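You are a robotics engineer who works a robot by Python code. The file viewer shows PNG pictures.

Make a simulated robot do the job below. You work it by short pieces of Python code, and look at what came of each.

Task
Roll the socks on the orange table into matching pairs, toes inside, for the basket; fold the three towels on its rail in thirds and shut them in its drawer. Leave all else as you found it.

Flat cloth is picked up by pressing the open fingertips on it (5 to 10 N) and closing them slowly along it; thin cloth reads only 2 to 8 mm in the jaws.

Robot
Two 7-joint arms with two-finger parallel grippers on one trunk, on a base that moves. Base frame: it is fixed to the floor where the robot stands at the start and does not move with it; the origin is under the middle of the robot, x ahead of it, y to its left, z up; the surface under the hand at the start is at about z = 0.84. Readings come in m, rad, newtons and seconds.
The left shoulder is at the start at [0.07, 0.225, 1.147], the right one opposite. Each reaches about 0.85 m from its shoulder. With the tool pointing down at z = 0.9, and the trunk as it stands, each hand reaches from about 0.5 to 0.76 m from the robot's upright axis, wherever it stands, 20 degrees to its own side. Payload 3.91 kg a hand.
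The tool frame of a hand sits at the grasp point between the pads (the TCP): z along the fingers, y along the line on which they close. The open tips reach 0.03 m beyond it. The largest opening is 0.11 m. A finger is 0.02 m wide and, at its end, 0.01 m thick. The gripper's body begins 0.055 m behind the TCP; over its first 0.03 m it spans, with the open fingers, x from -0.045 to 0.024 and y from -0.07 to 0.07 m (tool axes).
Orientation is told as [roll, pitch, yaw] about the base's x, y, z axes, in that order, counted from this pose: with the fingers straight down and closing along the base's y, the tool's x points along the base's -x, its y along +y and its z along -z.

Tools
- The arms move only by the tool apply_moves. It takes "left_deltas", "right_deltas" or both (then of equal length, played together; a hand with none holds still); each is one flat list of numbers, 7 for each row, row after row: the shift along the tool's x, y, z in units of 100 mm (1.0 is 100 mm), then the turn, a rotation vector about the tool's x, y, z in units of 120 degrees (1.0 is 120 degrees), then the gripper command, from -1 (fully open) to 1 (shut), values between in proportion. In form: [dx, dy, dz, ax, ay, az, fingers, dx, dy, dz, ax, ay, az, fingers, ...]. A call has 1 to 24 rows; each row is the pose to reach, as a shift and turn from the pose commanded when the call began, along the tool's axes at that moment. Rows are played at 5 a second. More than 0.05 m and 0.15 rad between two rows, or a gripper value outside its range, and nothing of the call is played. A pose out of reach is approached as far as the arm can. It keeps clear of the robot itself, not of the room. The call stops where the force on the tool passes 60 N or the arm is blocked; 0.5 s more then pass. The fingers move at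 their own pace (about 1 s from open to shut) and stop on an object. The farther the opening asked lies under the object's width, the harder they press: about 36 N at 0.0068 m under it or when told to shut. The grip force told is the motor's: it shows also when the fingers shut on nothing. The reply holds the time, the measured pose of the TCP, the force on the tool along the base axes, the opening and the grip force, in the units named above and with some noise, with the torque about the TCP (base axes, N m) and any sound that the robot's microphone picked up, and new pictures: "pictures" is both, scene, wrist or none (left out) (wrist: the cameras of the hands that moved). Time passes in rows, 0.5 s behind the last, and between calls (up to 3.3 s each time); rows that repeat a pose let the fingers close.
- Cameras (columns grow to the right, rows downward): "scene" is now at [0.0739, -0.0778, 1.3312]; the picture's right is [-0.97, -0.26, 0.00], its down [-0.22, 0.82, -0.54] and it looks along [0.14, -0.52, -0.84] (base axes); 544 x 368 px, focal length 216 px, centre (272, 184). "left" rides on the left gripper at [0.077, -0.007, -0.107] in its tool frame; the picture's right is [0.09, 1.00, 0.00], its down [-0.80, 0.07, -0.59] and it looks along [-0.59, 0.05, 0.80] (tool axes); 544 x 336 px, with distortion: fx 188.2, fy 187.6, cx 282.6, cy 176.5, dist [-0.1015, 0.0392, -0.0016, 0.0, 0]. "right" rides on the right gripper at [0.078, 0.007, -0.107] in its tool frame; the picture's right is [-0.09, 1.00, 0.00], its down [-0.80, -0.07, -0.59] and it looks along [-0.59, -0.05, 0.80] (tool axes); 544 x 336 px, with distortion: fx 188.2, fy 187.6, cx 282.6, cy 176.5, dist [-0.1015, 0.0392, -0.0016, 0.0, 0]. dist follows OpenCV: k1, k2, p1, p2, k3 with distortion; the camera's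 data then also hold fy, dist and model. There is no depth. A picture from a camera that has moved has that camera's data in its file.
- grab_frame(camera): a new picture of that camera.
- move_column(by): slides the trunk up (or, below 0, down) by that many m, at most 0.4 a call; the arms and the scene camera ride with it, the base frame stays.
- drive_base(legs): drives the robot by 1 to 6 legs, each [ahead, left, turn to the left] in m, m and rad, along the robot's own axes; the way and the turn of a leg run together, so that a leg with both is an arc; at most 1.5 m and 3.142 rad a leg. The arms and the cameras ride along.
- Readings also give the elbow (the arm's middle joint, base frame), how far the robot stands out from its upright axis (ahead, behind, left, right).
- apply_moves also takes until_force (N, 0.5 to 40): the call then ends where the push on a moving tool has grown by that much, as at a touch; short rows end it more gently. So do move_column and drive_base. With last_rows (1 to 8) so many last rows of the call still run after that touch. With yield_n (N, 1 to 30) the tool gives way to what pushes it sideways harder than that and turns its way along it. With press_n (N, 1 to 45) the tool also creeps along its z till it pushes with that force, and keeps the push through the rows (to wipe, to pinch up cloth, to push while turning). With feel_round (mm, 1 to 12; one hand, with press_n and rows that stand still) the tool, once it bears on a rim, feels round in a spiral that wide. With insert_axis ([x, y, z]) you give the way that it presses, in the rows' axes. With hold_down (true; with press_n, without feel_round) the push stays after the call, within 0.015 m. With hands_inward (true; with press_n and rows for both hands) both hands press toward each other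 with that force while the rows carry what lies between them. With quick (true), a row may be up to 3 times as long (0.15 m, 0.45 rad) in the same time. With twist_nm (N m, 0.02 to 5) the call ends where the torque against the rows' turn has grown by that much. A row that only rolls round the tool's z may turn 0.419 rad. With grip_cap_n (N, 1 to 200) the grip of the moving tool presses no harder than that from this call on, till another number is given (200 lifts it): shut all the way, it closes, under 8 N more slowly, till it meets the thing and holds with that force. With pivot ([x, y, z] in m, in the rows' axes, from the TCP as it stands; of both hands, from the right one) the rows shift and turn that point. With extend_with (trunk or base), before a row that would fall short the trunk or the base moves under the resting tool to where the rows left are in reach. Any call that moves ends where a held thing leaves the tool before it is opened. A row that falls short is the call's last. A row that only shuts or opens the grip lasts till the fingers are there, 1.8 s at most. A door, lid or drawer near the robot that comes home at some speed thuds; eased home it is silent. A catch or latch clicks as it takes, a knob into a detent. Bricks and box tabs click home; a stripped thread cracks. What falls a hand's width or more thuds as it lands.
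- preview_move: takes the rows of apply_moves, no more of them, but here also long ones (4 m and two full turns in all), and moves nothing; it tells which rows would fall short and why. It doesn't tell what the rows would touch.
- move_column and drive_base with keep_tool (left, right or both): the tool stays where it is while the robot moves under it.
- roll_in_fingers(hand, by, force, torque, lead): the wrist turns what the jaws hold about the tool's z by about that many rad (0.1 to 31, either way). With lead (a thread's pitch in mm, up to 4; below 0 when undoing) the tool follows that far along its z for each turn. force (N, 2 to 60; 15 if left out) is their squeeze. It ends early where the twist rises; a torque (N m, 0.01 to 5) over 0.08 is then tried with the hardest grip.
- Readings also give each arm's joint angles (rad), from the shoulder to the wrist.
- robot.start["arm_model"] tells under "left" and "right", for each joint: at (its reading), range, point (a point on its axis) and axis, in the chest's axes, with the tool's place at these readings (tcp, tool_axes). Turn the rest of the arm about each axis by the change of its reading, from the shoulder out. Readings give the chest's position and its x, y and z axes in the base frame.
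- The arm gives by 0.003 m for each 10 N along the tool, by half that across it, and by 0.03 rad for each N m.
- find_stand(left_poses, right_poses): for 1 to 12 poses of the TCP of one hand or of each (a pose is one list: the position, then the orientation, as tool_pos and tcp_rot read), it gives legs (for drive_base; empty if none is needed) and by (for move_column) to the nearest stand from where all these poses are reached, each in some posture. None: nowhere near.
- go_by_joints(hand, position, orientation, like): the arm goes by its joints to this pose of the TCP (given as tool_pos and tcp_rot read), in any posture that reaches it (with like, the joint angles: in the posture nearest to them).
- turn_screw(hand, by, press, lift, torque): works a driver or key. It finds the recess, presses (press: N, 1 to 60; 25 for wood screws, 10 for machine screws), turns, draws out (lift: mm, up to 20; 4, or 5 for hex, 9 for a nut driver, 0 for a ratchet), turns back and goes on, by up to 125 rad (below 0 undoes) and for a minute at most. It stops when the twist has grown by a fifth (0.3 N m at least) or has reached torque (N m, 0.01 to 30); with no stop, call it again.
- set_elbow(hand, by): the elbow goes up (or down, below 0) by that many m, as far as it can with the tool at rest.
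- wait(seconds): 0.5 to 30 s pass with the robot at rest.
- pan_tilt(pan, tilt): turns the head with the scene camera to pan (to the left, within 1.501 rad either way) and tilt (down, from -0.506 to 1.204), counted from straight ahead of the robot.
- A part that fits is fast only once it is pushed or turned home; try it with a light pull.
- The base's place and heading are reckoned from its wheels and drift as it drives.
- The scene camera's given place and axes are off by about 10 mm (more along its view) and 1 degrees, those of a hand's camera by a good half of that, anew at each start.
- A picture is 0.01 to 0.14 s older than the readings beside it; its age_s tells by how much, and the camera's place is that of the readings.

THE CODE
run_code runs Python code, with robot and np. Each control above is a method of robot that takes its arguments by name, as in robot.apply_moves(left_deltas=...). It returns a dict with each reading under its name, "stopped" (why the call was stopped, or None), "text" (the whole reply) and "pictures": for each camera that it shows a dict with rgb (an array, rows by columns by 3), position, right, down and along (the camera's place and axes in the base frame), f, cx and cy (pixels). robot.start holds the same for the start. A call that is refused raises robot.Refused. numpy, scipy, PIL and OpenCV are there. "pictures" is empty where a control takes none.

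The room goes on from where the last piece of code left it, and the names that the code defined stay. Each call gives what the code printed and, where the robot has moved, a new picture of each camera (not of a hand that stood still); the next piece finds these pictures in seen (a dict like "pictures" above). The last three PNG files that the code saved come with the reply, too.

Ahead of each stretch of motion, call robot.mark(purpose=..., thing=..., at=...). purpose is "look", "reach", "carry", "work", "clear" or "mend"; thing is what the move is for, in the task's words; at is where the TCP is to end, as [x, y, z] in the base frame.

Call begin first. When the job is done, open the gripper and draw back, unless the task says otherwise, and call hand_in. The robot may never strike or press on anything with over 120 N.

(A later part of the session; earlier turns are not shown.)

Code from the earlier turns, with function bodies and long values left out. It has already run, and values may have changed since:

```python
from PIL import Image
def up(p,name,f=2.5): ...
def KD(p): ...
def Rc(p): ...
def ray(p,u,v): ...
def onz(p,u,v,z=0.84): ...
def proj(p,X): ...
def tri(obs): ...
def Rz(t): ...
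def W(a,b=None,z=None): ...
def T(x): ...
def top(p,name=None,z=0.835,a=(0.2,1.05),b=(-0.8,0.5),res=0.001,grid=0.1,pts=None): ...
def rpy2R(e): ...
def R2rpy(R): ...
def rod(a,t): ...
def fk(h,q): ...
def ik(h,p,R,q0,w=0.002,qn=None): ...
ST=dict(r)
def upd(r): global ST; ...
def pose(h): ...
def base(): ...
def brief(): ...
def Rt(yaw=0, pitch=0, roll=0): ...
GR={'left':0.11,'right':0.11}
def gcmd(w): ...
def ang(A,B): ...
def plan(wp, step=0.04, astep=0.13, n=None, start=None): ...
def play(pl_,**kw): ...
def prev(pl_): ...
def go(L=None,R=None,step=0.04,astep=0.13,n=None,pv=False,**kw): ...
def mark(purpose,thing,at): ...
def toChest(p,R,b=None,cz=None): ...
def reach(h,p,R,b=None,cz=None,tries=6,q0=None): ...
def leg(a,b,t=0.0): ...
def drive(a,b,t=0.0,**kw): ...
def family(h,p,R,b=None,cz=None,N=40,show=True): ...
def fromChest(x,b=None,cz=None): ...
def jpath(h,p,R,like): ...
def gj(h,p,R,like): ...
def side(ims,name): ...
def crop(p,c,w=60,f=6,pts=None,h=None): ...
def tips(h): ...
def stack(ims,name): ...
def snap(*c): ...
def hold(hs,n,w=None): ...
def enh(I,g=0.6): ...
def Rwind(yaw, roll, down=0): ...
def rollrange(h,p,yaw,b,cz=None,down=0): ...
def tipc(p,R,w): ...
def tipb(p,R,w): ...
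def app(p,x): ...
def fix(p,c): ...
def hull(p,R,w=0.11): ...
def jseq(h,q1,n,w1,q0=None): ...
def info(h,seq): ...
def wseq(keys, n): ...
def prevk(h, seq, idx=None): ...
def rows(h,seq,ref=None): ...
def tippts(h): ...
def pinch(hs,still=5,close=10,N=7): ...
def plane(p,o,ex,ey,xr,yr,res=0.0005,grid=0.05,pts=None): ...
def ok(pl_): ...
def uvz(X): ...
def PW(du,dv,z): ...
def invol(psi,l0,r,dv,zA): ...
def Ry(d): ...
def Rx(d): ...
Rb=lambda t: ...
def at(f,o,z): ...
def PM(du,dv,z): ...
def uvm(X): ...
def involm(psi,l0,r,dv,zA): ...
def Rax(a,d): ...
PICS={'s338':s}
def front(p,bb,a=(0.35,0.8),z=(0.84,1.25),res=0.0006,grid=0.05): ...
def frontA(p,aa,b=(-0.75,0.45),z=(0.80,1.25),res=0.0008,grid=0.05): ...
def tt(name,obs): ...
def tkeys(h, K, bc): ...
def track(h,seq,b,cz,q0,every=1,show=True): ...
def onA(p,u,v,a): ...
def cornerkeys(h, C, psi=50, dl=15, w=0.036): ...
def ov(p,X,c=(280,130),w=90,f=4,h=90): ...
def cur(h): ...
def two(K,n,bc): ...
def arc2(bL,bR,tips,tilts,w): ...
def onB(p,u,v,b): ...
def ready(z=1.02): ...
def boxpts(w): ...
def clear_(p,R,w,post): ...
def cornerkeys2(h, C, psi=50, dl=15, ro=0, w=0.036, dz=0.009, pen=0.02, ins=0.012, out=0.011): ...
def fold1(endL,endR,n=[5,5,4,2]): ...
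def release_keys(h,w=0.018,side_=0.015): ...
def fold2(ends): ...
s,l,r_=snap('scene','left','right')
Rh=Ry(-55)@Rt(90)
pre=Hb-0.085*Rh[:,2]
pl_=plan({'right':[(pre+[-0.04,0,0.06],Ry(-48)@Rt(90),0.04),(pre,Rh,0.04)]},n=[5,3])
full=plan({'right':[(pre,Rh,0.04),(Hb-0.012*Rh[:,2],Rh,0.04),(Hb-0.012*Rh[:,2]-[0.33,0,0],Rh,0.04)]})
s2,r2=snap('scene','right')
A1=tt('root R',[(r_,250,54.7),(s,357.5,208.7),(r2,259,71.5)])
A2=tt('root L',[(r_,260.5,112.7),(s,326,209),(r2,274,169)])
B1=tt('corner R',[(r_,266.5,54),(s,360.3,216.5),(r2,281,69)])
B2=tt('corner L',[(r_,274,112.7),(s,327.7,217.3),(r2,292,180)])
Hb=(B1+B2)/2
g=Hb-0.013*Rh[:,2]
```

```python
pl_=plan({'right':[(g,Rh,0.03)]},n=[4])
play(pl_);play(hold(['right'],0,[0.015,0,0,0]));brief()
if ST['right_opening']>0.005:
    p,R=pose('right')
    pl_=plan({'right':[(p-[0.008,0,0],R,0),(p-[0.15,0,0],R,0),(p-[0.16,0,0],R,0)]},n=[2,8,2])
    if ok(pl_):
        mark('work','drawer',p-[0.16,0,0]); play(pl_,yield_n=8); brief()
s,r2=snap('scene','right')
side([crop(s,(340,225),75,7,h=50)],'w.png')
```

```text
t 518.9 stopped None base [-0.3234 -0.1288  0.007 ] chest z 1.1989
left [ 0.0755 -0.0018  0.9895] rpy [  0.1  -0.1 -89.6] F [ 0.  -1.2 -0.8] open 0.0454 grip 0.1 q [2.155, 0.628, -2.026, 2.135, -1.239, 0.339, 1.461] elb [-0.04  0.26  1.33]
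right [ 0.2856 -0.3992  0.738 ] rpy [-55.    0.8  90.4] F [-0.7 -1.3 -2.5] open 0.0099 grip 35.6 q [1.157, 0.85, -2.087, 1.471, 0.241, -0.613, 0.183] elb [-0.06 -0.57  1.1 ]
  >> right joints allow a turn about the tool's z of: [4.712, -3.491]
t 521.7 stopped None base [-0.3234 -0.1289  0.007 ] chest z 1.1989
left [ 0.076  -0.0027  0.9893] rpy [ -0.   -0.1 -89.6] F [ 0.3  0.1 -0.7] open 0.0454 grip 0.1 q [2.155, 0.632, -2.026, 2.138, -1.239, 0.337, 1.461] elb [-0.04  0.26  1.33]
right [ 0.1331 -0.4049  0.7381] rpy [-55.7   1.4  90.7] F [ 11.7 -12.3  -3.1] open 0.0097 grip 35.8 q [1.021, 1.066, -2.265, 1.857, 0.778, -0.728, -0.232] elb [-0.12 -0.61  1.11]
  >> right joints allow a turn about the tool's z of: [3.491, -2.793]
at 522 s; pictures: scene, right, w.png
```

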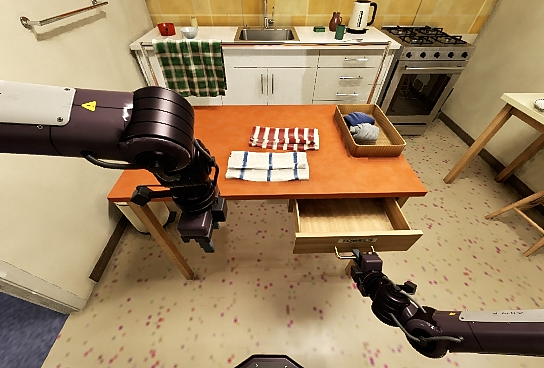

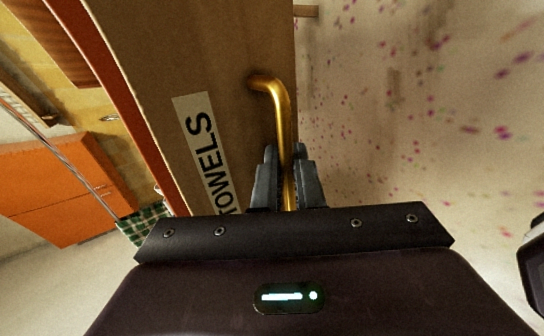

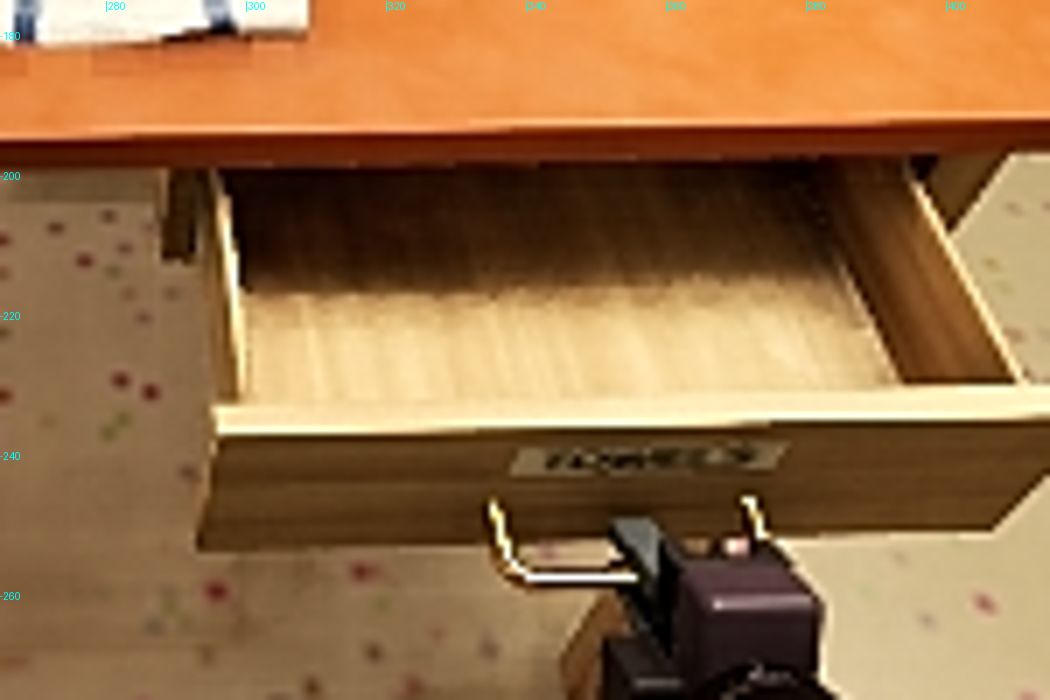

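```python
p,R=pose('right');dv=np.array([-1,-0.04,0])
pl_=plan({'right':[(p+0.135*dv+[0,-0.001,0],R,0)]},n=[10])
if ok(pl_):
    mark('work','drawer',p+0.135*dv); play(pl_,yield_n=8,until_force=14); brief()
s,r2=snap('scene','right');PICS['dr']=[s,r2]
side([crop(s,(355,245),90,6,h=65)],'w.png')
```

```text
t 527.5 stopped None base [-0.3234 -0.1288  0.007 ] chest z 1.1989
left [ 0.076  -0.0024  0.9893] rpy [ -0.   -0.1 -89.6] F [ 0.1  0.  -0.8] open 0.0454 grip 0.0 q [2.154, 0.628, -2.026, 2.135, -1.239, 0.337, 1.461] elb [-0.04  0.26  1.33]
right [-0.0024 -0.4098  0.7383] rpy [-55.6   1.1  91.2] F [ 9.7 -5.3 -5.7] open 0.0097 grip 36.6 q [0.735, 1.117, -2.382, 2.002, 1.309, -0.599, -0.606] elb [-0.16 -0.62  1.08]
  >> right joints allow a turn about the tool's z of: [3.665, -2.269]
at 527 s; pictures: scene, right, w.png
```

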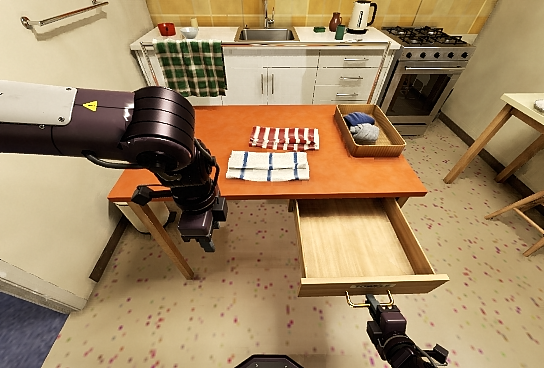

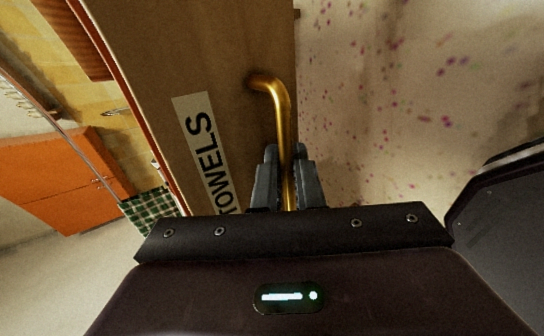

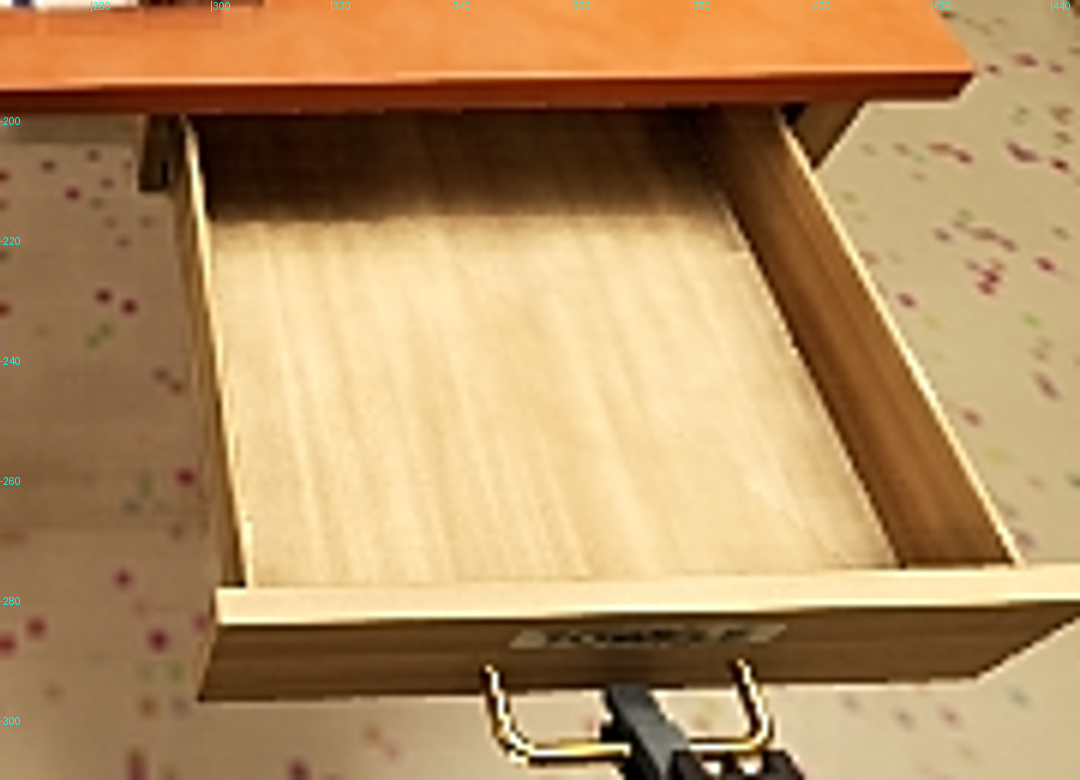

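```python
p,R=pose('right');b0=base()
pl0=pose('left')[0]
pl_=plan({'right':[(p,R,0.032),(p-0.04*R[:,2],R,0.04),((-0.02,-0.38,0.88),Ry(-40)@Rt(90),0.04),((0.16,-0.29,0.95),Ry(-15)@Rt(90),0.04),((0.29,-0.24,0.93),Rt(90),0.04)],
          'left':[(None,None,None),(None,None,None),(None,None,None),((0.18,-0.015,0.97),Rt(270),0.04),((0.29,-0.025,0.93),Rt(270),0.04)]},n=[3,2,4,6,5])
info('right',pl_['right'])
for x in pl_['right'][5:]:
    X=x[0]+boxpts(x[2])@x[1].T;m=X[:,0]>0.035;print(round(X[m,2].min(),3) if m.any() else None,end=' ')
if ok(pl_):
    mark('clear','drawer',pl_['right'][4][0]); play({h:q[:5] for h,q in pl_.items()})
    mark('reach','white towel with blue stripes',(0.495,-0.24,0.93)); play({h:q[5:] for h,q in pl_.items()}); brief()
    PICS['m']=snap('scene','left','right')
    drive(-0.118,-0.129);brief()
s,l3,r3=snap('scene','left','right');PICS['n']=[s,l3,r3]
side([top(p_,z=0.849,a=(0.3,0.75),b=(-0.37,0.07),res=0.0008,grid=0.05) for p_ in (s,l3,r3)],'t.png')
```

```text
right 20 max step 0.043 max turn 0.073 lowest 0.7
None None None None 0.89 0.898 0.887 0.9 0.909 0.913 0.914 0.914 0.912 0.908 0.9 NOT PLAYED: right hand would fall short: row 8, 9, 10, 11, 12, 13, 14, 15, 16, 17, 18, 19, 20 (row 8: joint 3, 4 at its end (1 is at the shoulder); short by 0.014 m and 0.035 rad; another posture of the arm reaches the last pose; with extend_with the robot looks for a place from which the rows are in reach)
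at 527 s; pictures: scene, t.png
```

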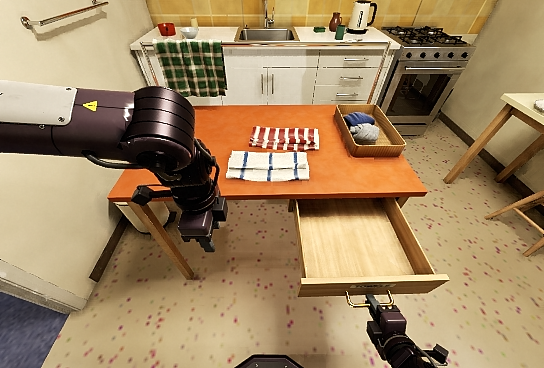

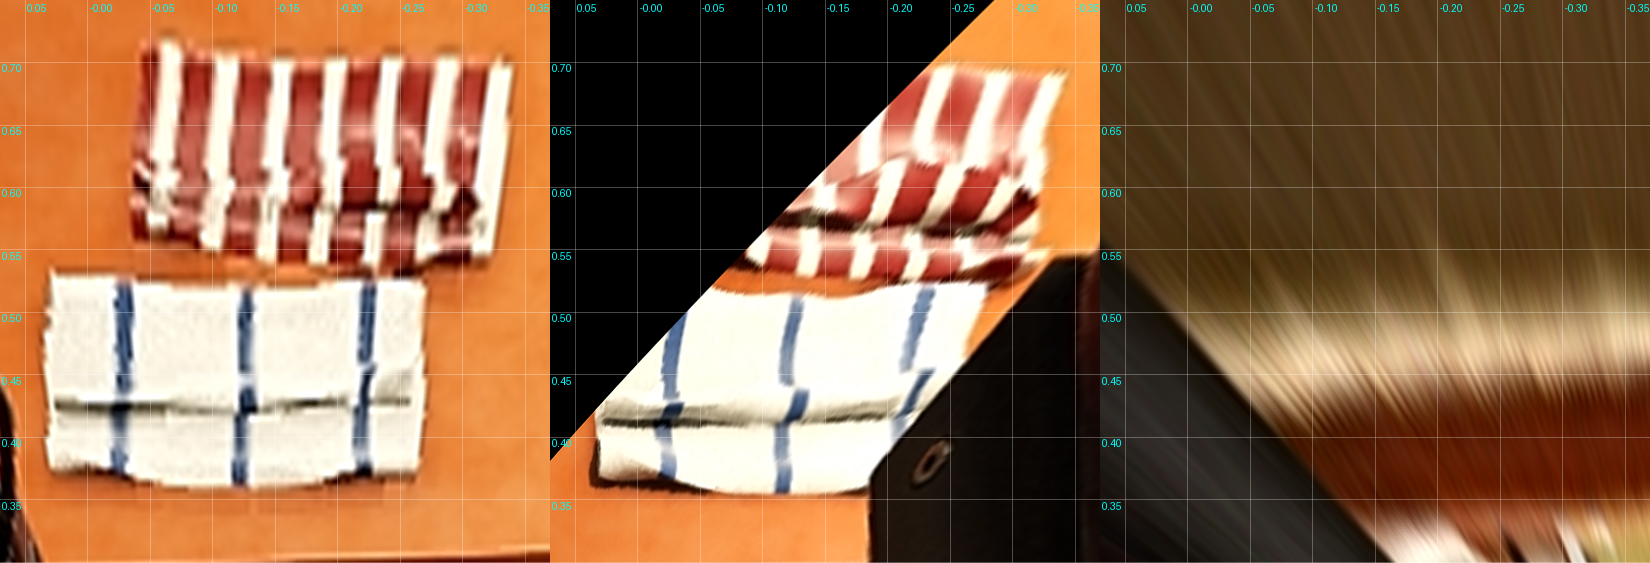

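```python
p,R=pose('right')
pl_=plan({'right':[(p,R,0.032),(p-0.04*R[:,2],R,0.04),((-0.015,-0.48,0.85),Ry(-42)@Rt(90),0.04),((0.10,-0.45,0.885),Ry(-28)@Rt(90),0.04),((0.21,-0.33,0.925),Ry(-12)@Rt(90),0.04),((0.29,-0.24,0.93),Rt(90),0.04)],
          'left':[(None,None,None),(None,None,None),(None,None,None),(None,None,None),((0.19,-0.012,0.96),Rt(270),0.04),((0.29,-0.022,0.93),Rt(270),0.04)]},n=[3,2,4,4,5,4])
info('right',pl_['right'])
for x in pl_['right'][5:]:
    X=x[0]+boxpts(x[2])@x[1].T;m=X[:,0]>0.035;print(round(X[m,2].min(),3) if m.any() else None,end=' ')
if ok(pl_):
    mark('clear','drawer',pl_['right'][4][0]); play({h:q[:5] for h,q in pl_.items()})
    mark('reach','white towel with blue stripes',(0.495,-0.24,0.93)); play({h:q[5:] for h,q in pl_.items()}); brief()
    PICS['m']=snap('scene','left','right')
    drive(-0.118,-0.129);brief()
s,l3,r3=snap('scene','left','right');PICS['n']=[s,l3,r3]
side([top(p_,z=0.849,a=(0.3,0.75),b=(-0.37,0.07),res=0.0008,grid=0.05) for p_ in (s,l3,r3)],'t.png')
```

```text
right 22 max step 0.037 max turn 0.061 lowest 0.7
None None None None 0.85 0.834 0.835 0.844 0.854 0.865 0.875 0.884 0.889 0.892 0.895 0.898 0.9 t 534.1 stopped None base [-0.3234 -0.1288  0.007 ] chest z 1.1986
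left [ 0.2904 -0.0218  0.9305] rpy [  0.    0.1 -90. ] F [-0.7  0.1 -0.1] open 0.0395 grip 0.0 q [1.881, 0.133, -2.25, 1.082, -1.131, 0.557, 0.967] elb [0.04 0.12 1.28]
right [ 0.2887 -0.2388  0.9311] rpy [-0.4  0.  90.1] F [ 0.8 -1.7 -0.9] open 0.0397 grip 0.0 q [1.756, 0.211, -1.97, 1.023, -1.347, 0.333, 0.815] elb [ 0.04 -0.4   1.25]
  >> left joints allow a turn about the tool's z of: [4.189, -2.269]
  >> right joints allow a turn about the tool's z of: [2.269, -4.189]
t 536.7 stopped None base [-0.1124 -0.1297 -0.004 ] chest z 1.1986
left [ 0.4983 -0.0264  0.9296] rpy [  0.    0.1 -90.3] F [-0.2  0.2 -0.8] open 0.0395 grip 0.0 q [1.881, 0.133, -2.25, 1.08, -1.131, 0.559, 0.967] elb [0.24 0.12 1.28]
right [ 0.4952 -0.2432  0.9293] rpy [-0.3  0.  89.9] F [ 1.1 -0.9  1.2] open 0.0397 grip 0.1 q [1.754, 0.209, -1.97, 1.021, -1.346, 0.332, 0.815] elb [ 0.25 -0.4   1.25]
at 537 s; pictures: scene, right, left, t.png
```

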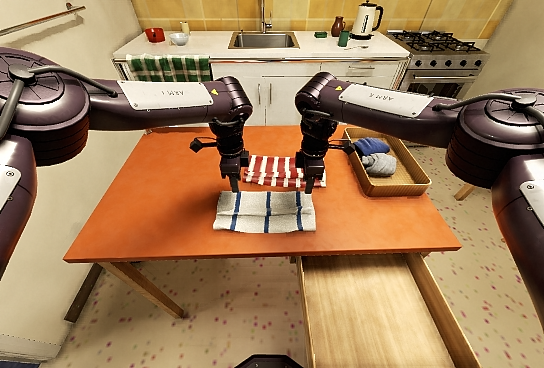

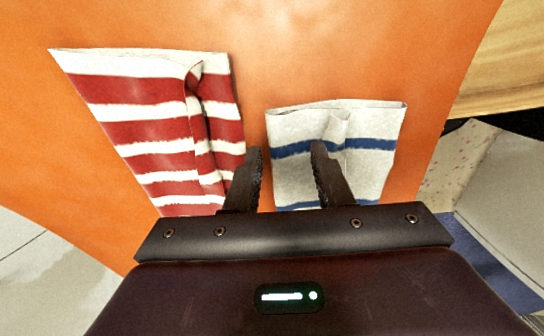

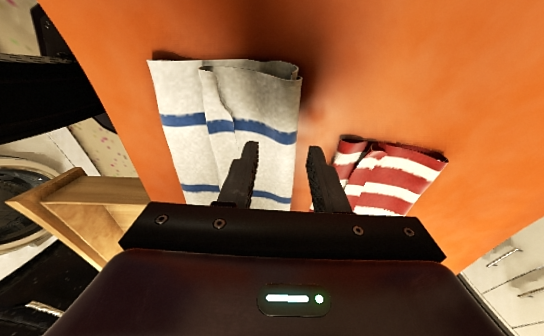

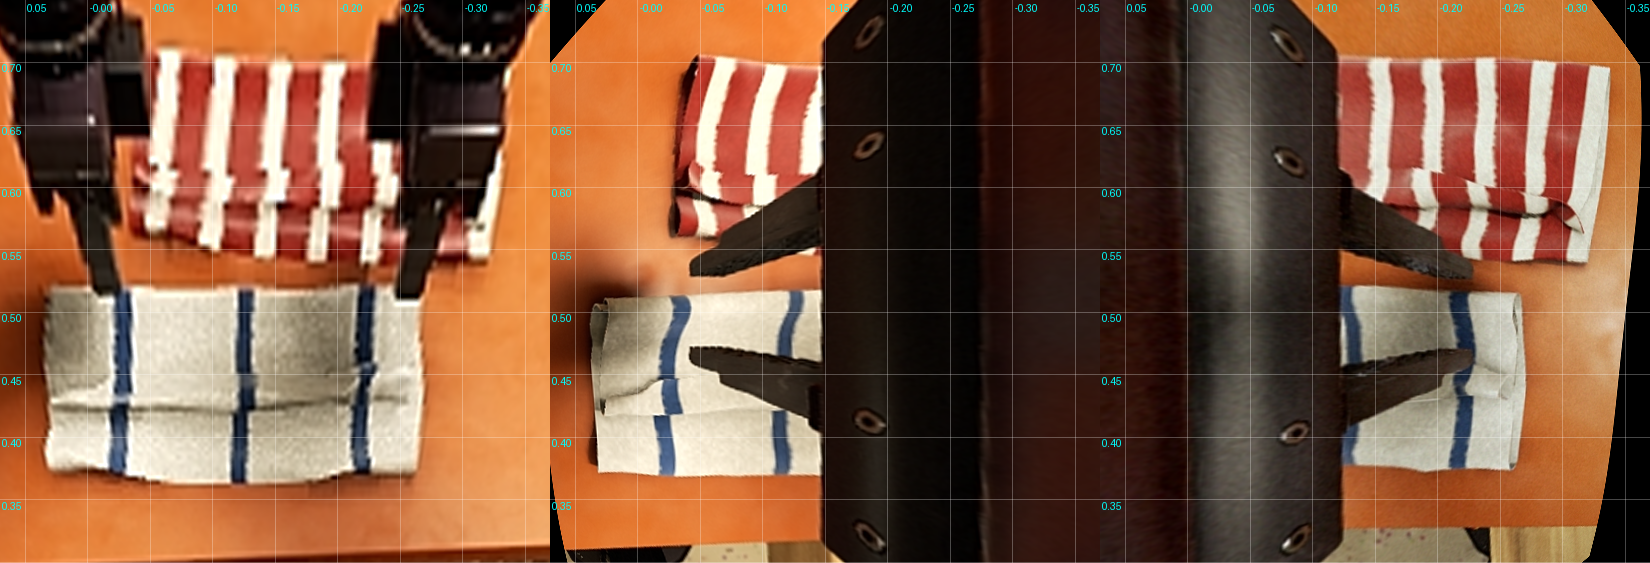

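```python
pl_=plan({'left':[((0.488,-0.008,0.886),Rt(270),0.037)],'right':[((0.490,-0.226,0.886),Rt(90),0.037)]},n=[3])
if ok(pl_):
    mark('reach','white towel with blue stripes',(0.49,-0.226,0.877)); play(pl_)
    mark('work','white towel with blue stripes',(0.49,-0.226,0.877))
    pinch(['left','right'],still=4,close=9,N=8);brief()
s,l3,r3=snap('scene','left','right')
side([crop(l3,(240,140),100,4,h=70),crop(r3,(326,140),100,4,h=70)],'w.png')
side([Image.fromarray(PICS['m'][1]['rgb']).resize((816,504),Image.BICUBIC),Image.fromarray(PICS['m'][2]['rgb']).resize((816,504),Image.BICUBIC)],'f.png')
```

```text
t 547.5 stopped None base [-0.1123 -0.1296 -0.004 ] chest z 1.1986
left [ 0.4875 -0.0095  0.8739] rpy [  0.4  -0.4 -90. ] F [0.5 0.5 7.9] open 0.0072 grip 17.9 q [1.784, 0.195, -2.248, 1.124, -1.052, 0.447, 0.983] elb [0.25 0.14 1.25]
right [ 0.4893 -0.2263  0.8729] rpy [-0.6  0.  89.8] F [ 2.1 -1.5  7.7] open 0.0023 grip 8.6 q [1.67, 0.157, -2.039, 0.998, -1.225, 0.312, 0.876] elb [ 0.25 -0.39  1.22]
  >> left joints allow a turn about the tool's z of: [4.189, -2.269]
  >> right joints allow a turn about the tool's z of: [2.269, -4.189]
at 548 s; pictures: scene, right, left, w.png, f.png
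```

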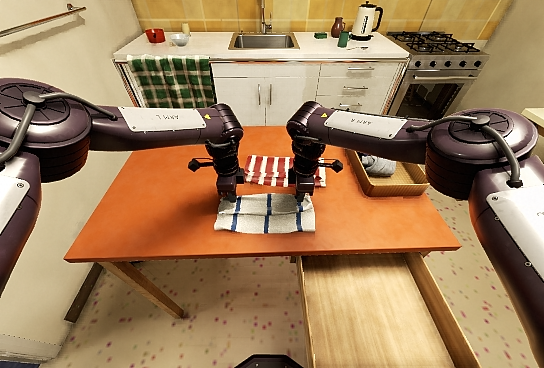

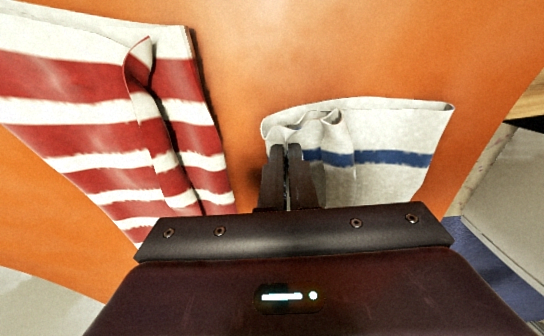

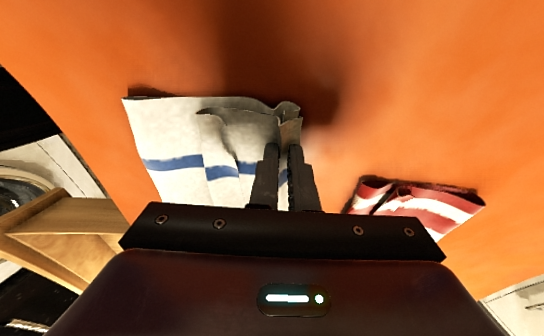

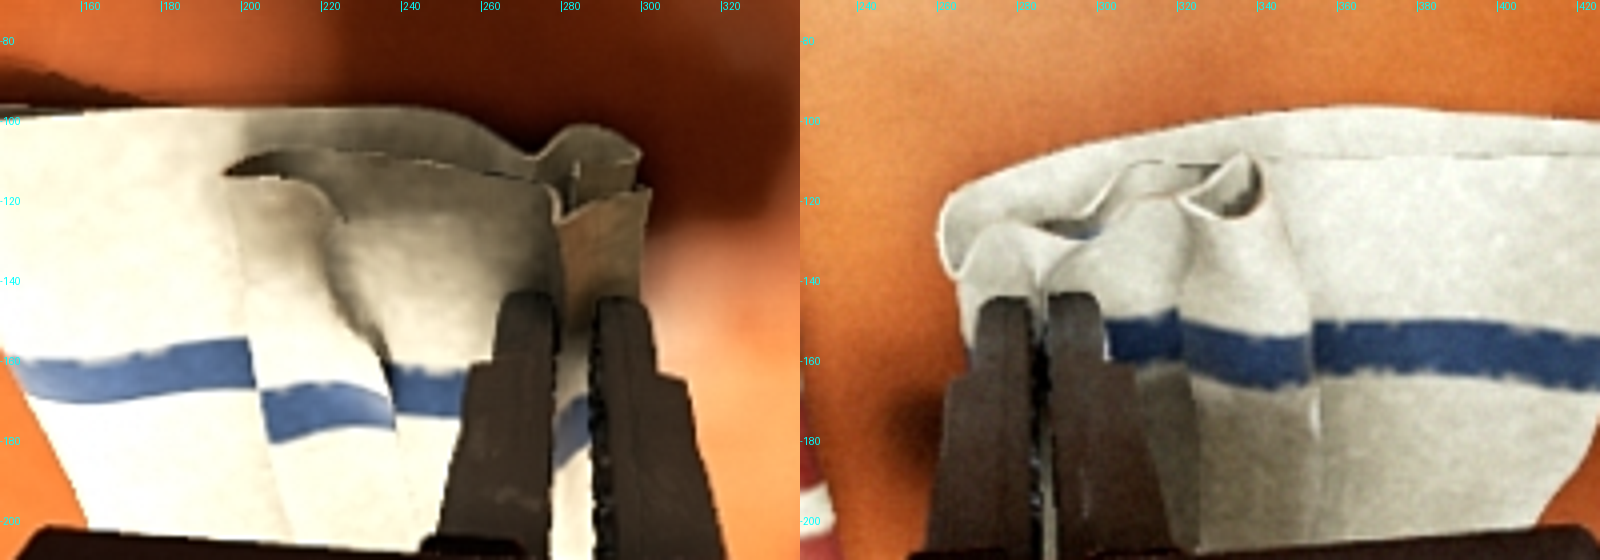

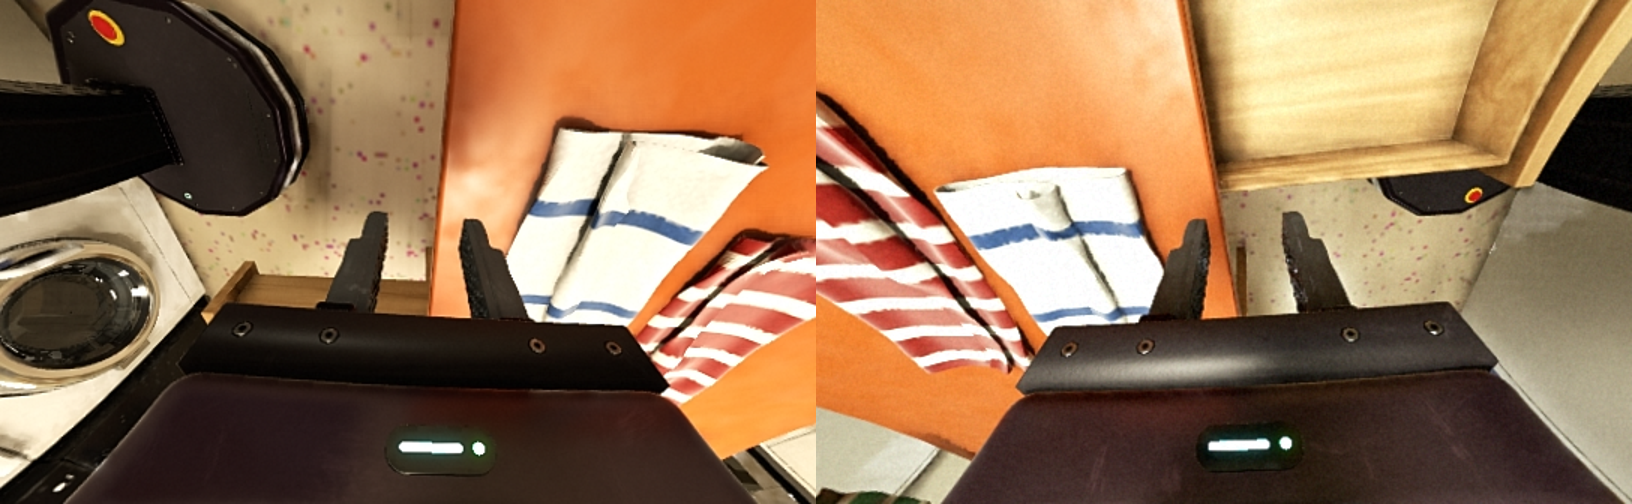

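```python
p,R=pose('right');Rb=Ry(3)@Rt(90)
pl_=plan({'right':[(p+[0,0,0.001],R,0.04),(p+[0.004,0,0.016],R,0.042),((0.503,-0.226,0.888),Rb,0.042)]},n=[4,2,2])
mark('mend','white towel with blue stripes',(0.503,-0.226,0.875));play(pl_);brief()
r3,=snap('right')
side([top(r3,z=0.848,a=(0.35,0.6),b=(-0.32,-0.1),res=0.0004,grid=0.02),crop(r3,(316,140),80,4,h=70)],'w.png')
```

```text
t 551.1 stopped None base [-0.1123 -0.1296 -0.004 ] chest z 1.1986
left [ 0.4871 -0.0098  0.874 ] rpy [  0.1  -0.1 -89.9] F [-1.2  1.4  8.7] open 0.0027 grip 35.3 q [1.782, 0.192, -2.25, 1.119, -1.059, 0.452, 0.981] elb [0.25 0.14 1.25]
right [ 0.5023 -0.226   0.8837] rpy [ 3.5 -0.1 90.2] F [-0.1 -1.3 -0.3] open 0.0428 grip 0.1 q [1.658, 0.03, -2.103, 0.747, -1.304, 0.483, 0.738] elb [ 0.25 -0.35  1.22]
  >> right joints allow a turn about the tool's z of: [2.443, -4.014]
at 551 s; pictures: scene, right, left, w.png
```

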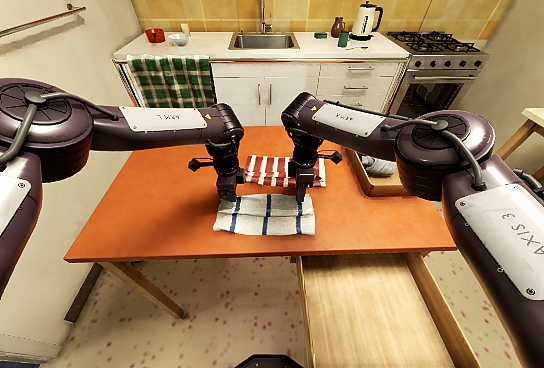

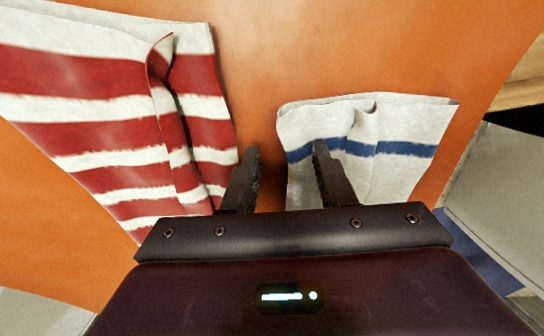

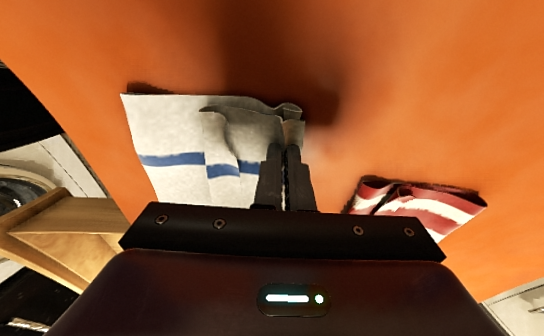

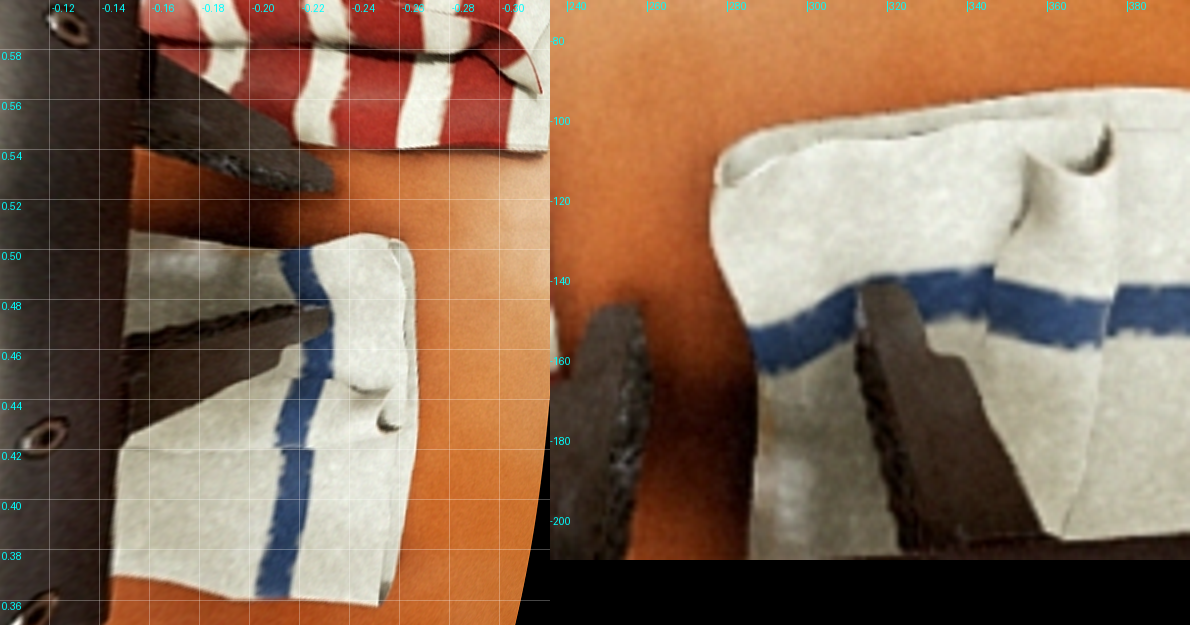

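```python
l5,s5=snap('left','scene')
side([enh(crop(l5,(275,135),40,10,h=45)) if False else crop(l5,(275,135),40,10,h=45),crop(s5,(265,212),60,7,h=30)],'w.png')
im=np.array(crop(l5,(275,135),40,10,h=45)).astype(float)/255
Image.fromarray((im**0.55*255).astype(np.uint8)).save('f.png')
```

```text
at 551 s; pictures: w.png, f.png
```

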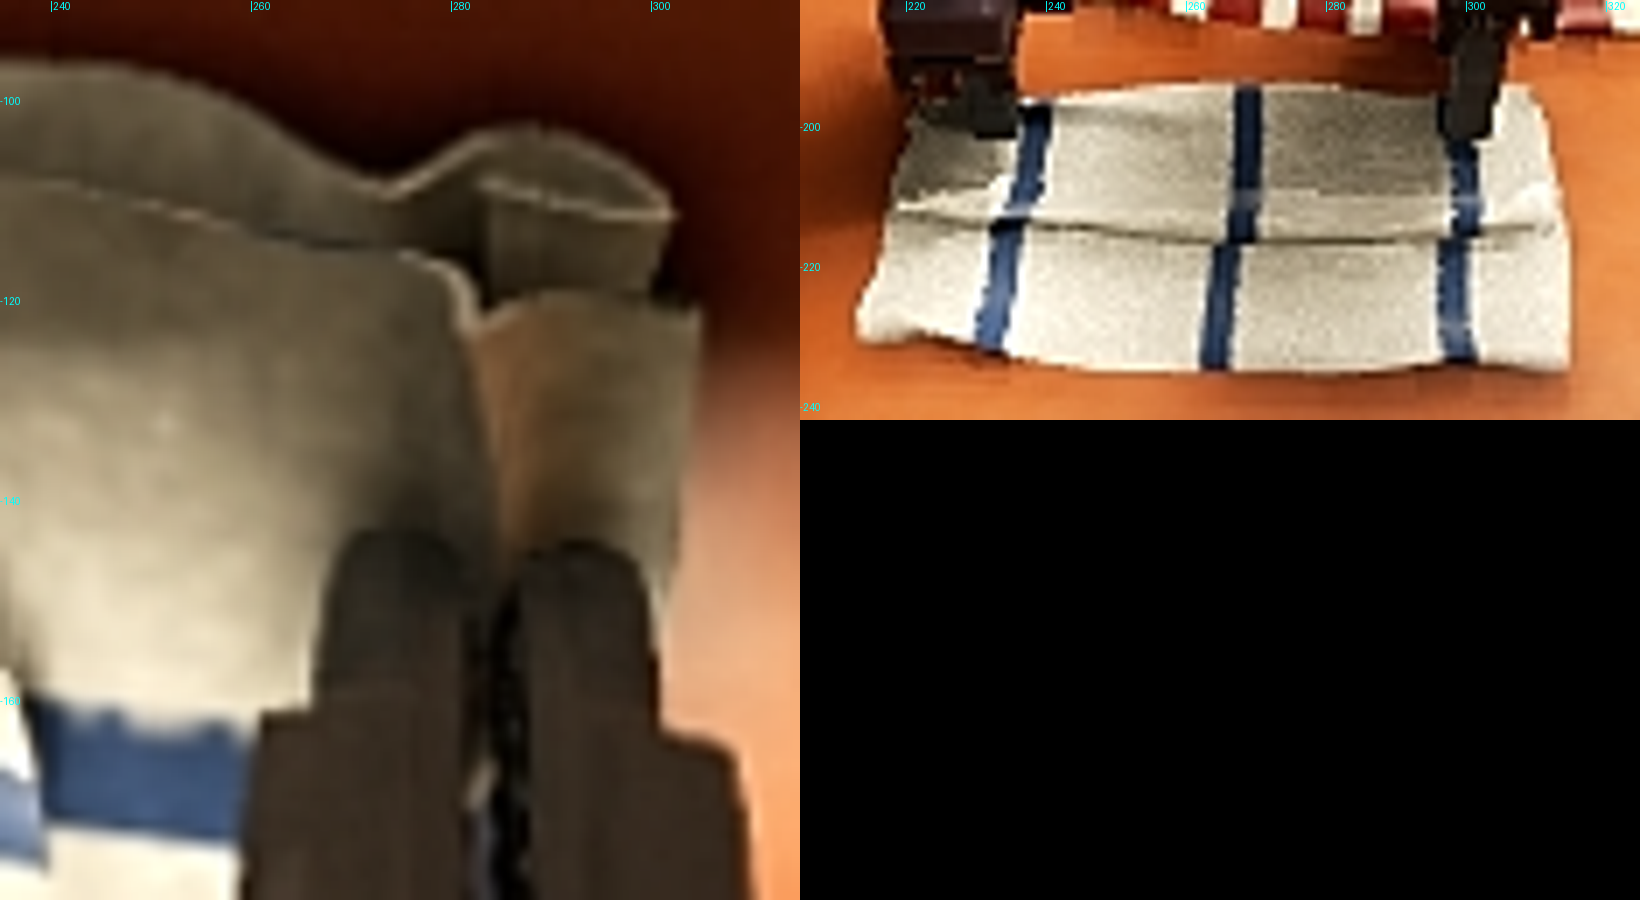

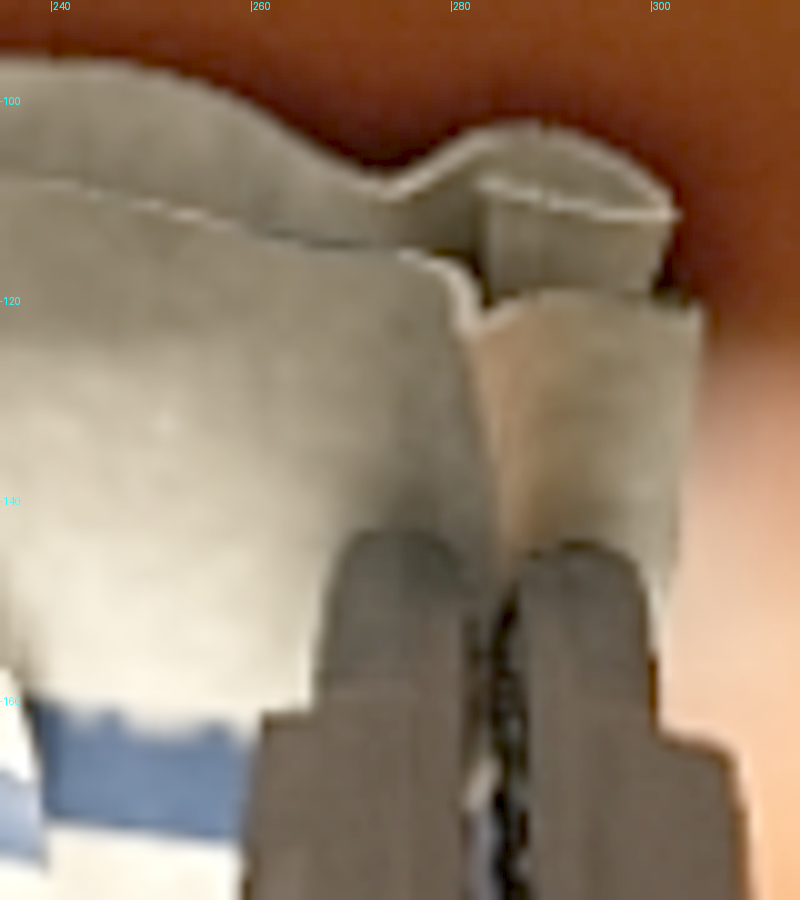

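```python
def sweep(hs,still=4,close=9,N=8):
    # press, then close with the near finger standing still
    P={}
    for h in hs:
        p,R=pose(h);w0=GR[h];y=R[:,1]*np.sign(R[0,1]);y=np.array([y[0],y[1],0])
        w=np.r_[np.full(still,w0),np.linspace(w0,0,close+1)[1:],0,0,0,0]
        wl=np.r_[w0,w[:-1]]   # the fingers lag the arm by about a row
        P[h]=[(p-y*(w0-max(b_,0.003))/2,R,float(a_)) for a_,b_ in zip(w,wl)]
    return play(P,press_n=N)
play(plan({'right':[((0.4885,-0.226,0.881),Rb,0.042)]},n=[2]))
sweep(['right']);brief()
r3,s=snap('right','scene')
side([crop(r3,(300,135),60,7,h=50),crop(s,(265,212),60,7,h=30)],'w.png')
```

```text
t 556.1 stopped None base [-0.1123 -0.1296 -0.004 ] chest z 1.1986
left [ 0.4868 -0.0098  0.8741] rpy [  0.1  -0.3 -90. ] F [-0.6 -0.   8.2] open 0.0025 grip 36.1 q [1.782, 0.19, -2.25, 1.119, -1.058, 0.454, 0.981] elb [0.25 0.14 1.25]
right [ 0.4693 -0.2238  0.8729] rpy [ 2.9 -0.1 89.7] F [3.9 3.1 7.4] open 0.0082 grip 27.7 q [1.66, 0.171, -2.007, 1.028, -1.279, 0.326, 0.876] elb [ 0.25 -0.39  1.22]
  >> right joints allow a turn about the tool's z of: [2.269, -4.189]
at 556 s; pictures: scene, right, w.png
```

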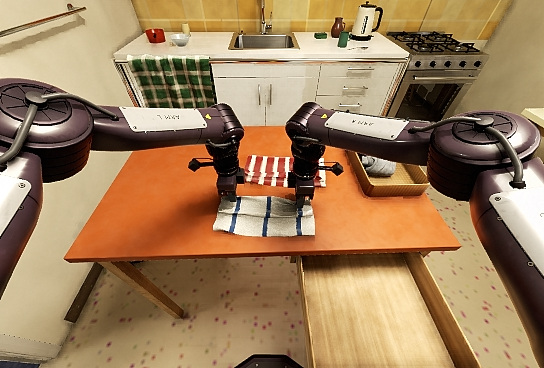

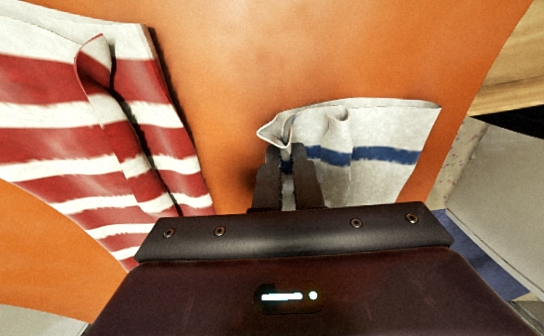

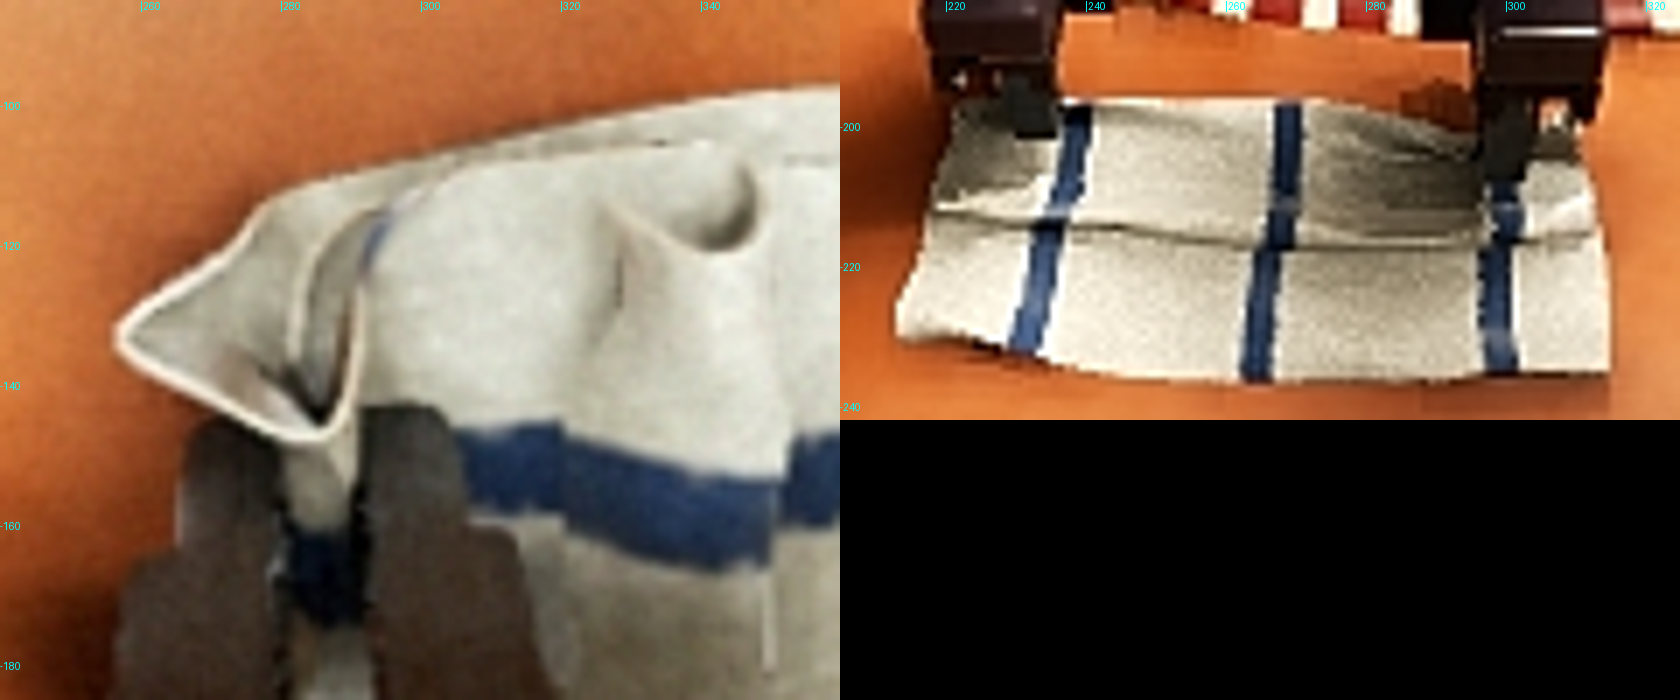

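```python
pl_=plan({'left':[((0.478,-0.009,0.90),Rt(270),0),((0.42,-0.007,0.975),Rt(270),0),((0.33,-0.006,1.025),Rt(270),0)],
          'right':[((0.466,-0.225,0.90),Rt(90),0),((0.42,-0.226,0.975),Rt(90),0),((0.33,-0.227,1.025),Rt(90),0)]},n=[3,5,5])
if ok(pl_):
    mark('carry','white towel with blue stripes',(0.33,-0.227,1.025)); play(pl_); brief()
s,l3,r3=snap('scene','left','right')
rm=PICS['m'][2];sd=PICS['dr'][0];sm=PICS['m'][0]
side([crop(rm,(400,70),140,4,h=70)],'f.png')
side([crop(l3,(283,150),110,3,h=110),crop(r3,(283,150),110,3,h=110)],'w.png')
side([crop(s,(265,240),90,5,h=60)],'s.png')
```

```text
t 559.2 stopped None base [-0.1123 -0.1296 -0.004 ] chest z 1.1979
left [ 0.3282 -0.0057  1.0218] rpy [  0.1   0.1 -90.1] F [-1.  -2.7 -1.5] open 0.0021 grip 36.0 q [2.229, 0.55, -2.07, 1.951, -1.246, 0.459, 1.339] elb [0.17 0.24 1.35]
right [ 0.3289 -0.2284  1.0213] rpy [-0.1 -0.2 90.2] F [ 1.2  2.  -1.3] open 0.004 grip 12.6 q [2.201, 0.473, -2.033, 1.913, -1.236, 0.466, 1.382] elb [ 0.18 -0.48  1.35]
  >> left joints allow a turn about the tool's z of: [4.538, -1.745]
  >> right joints allow a turn about the tool's z of: [1.571, -4.538]
at 559 s; pictures: scene, right, left, f.png, w.png, s.png
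```

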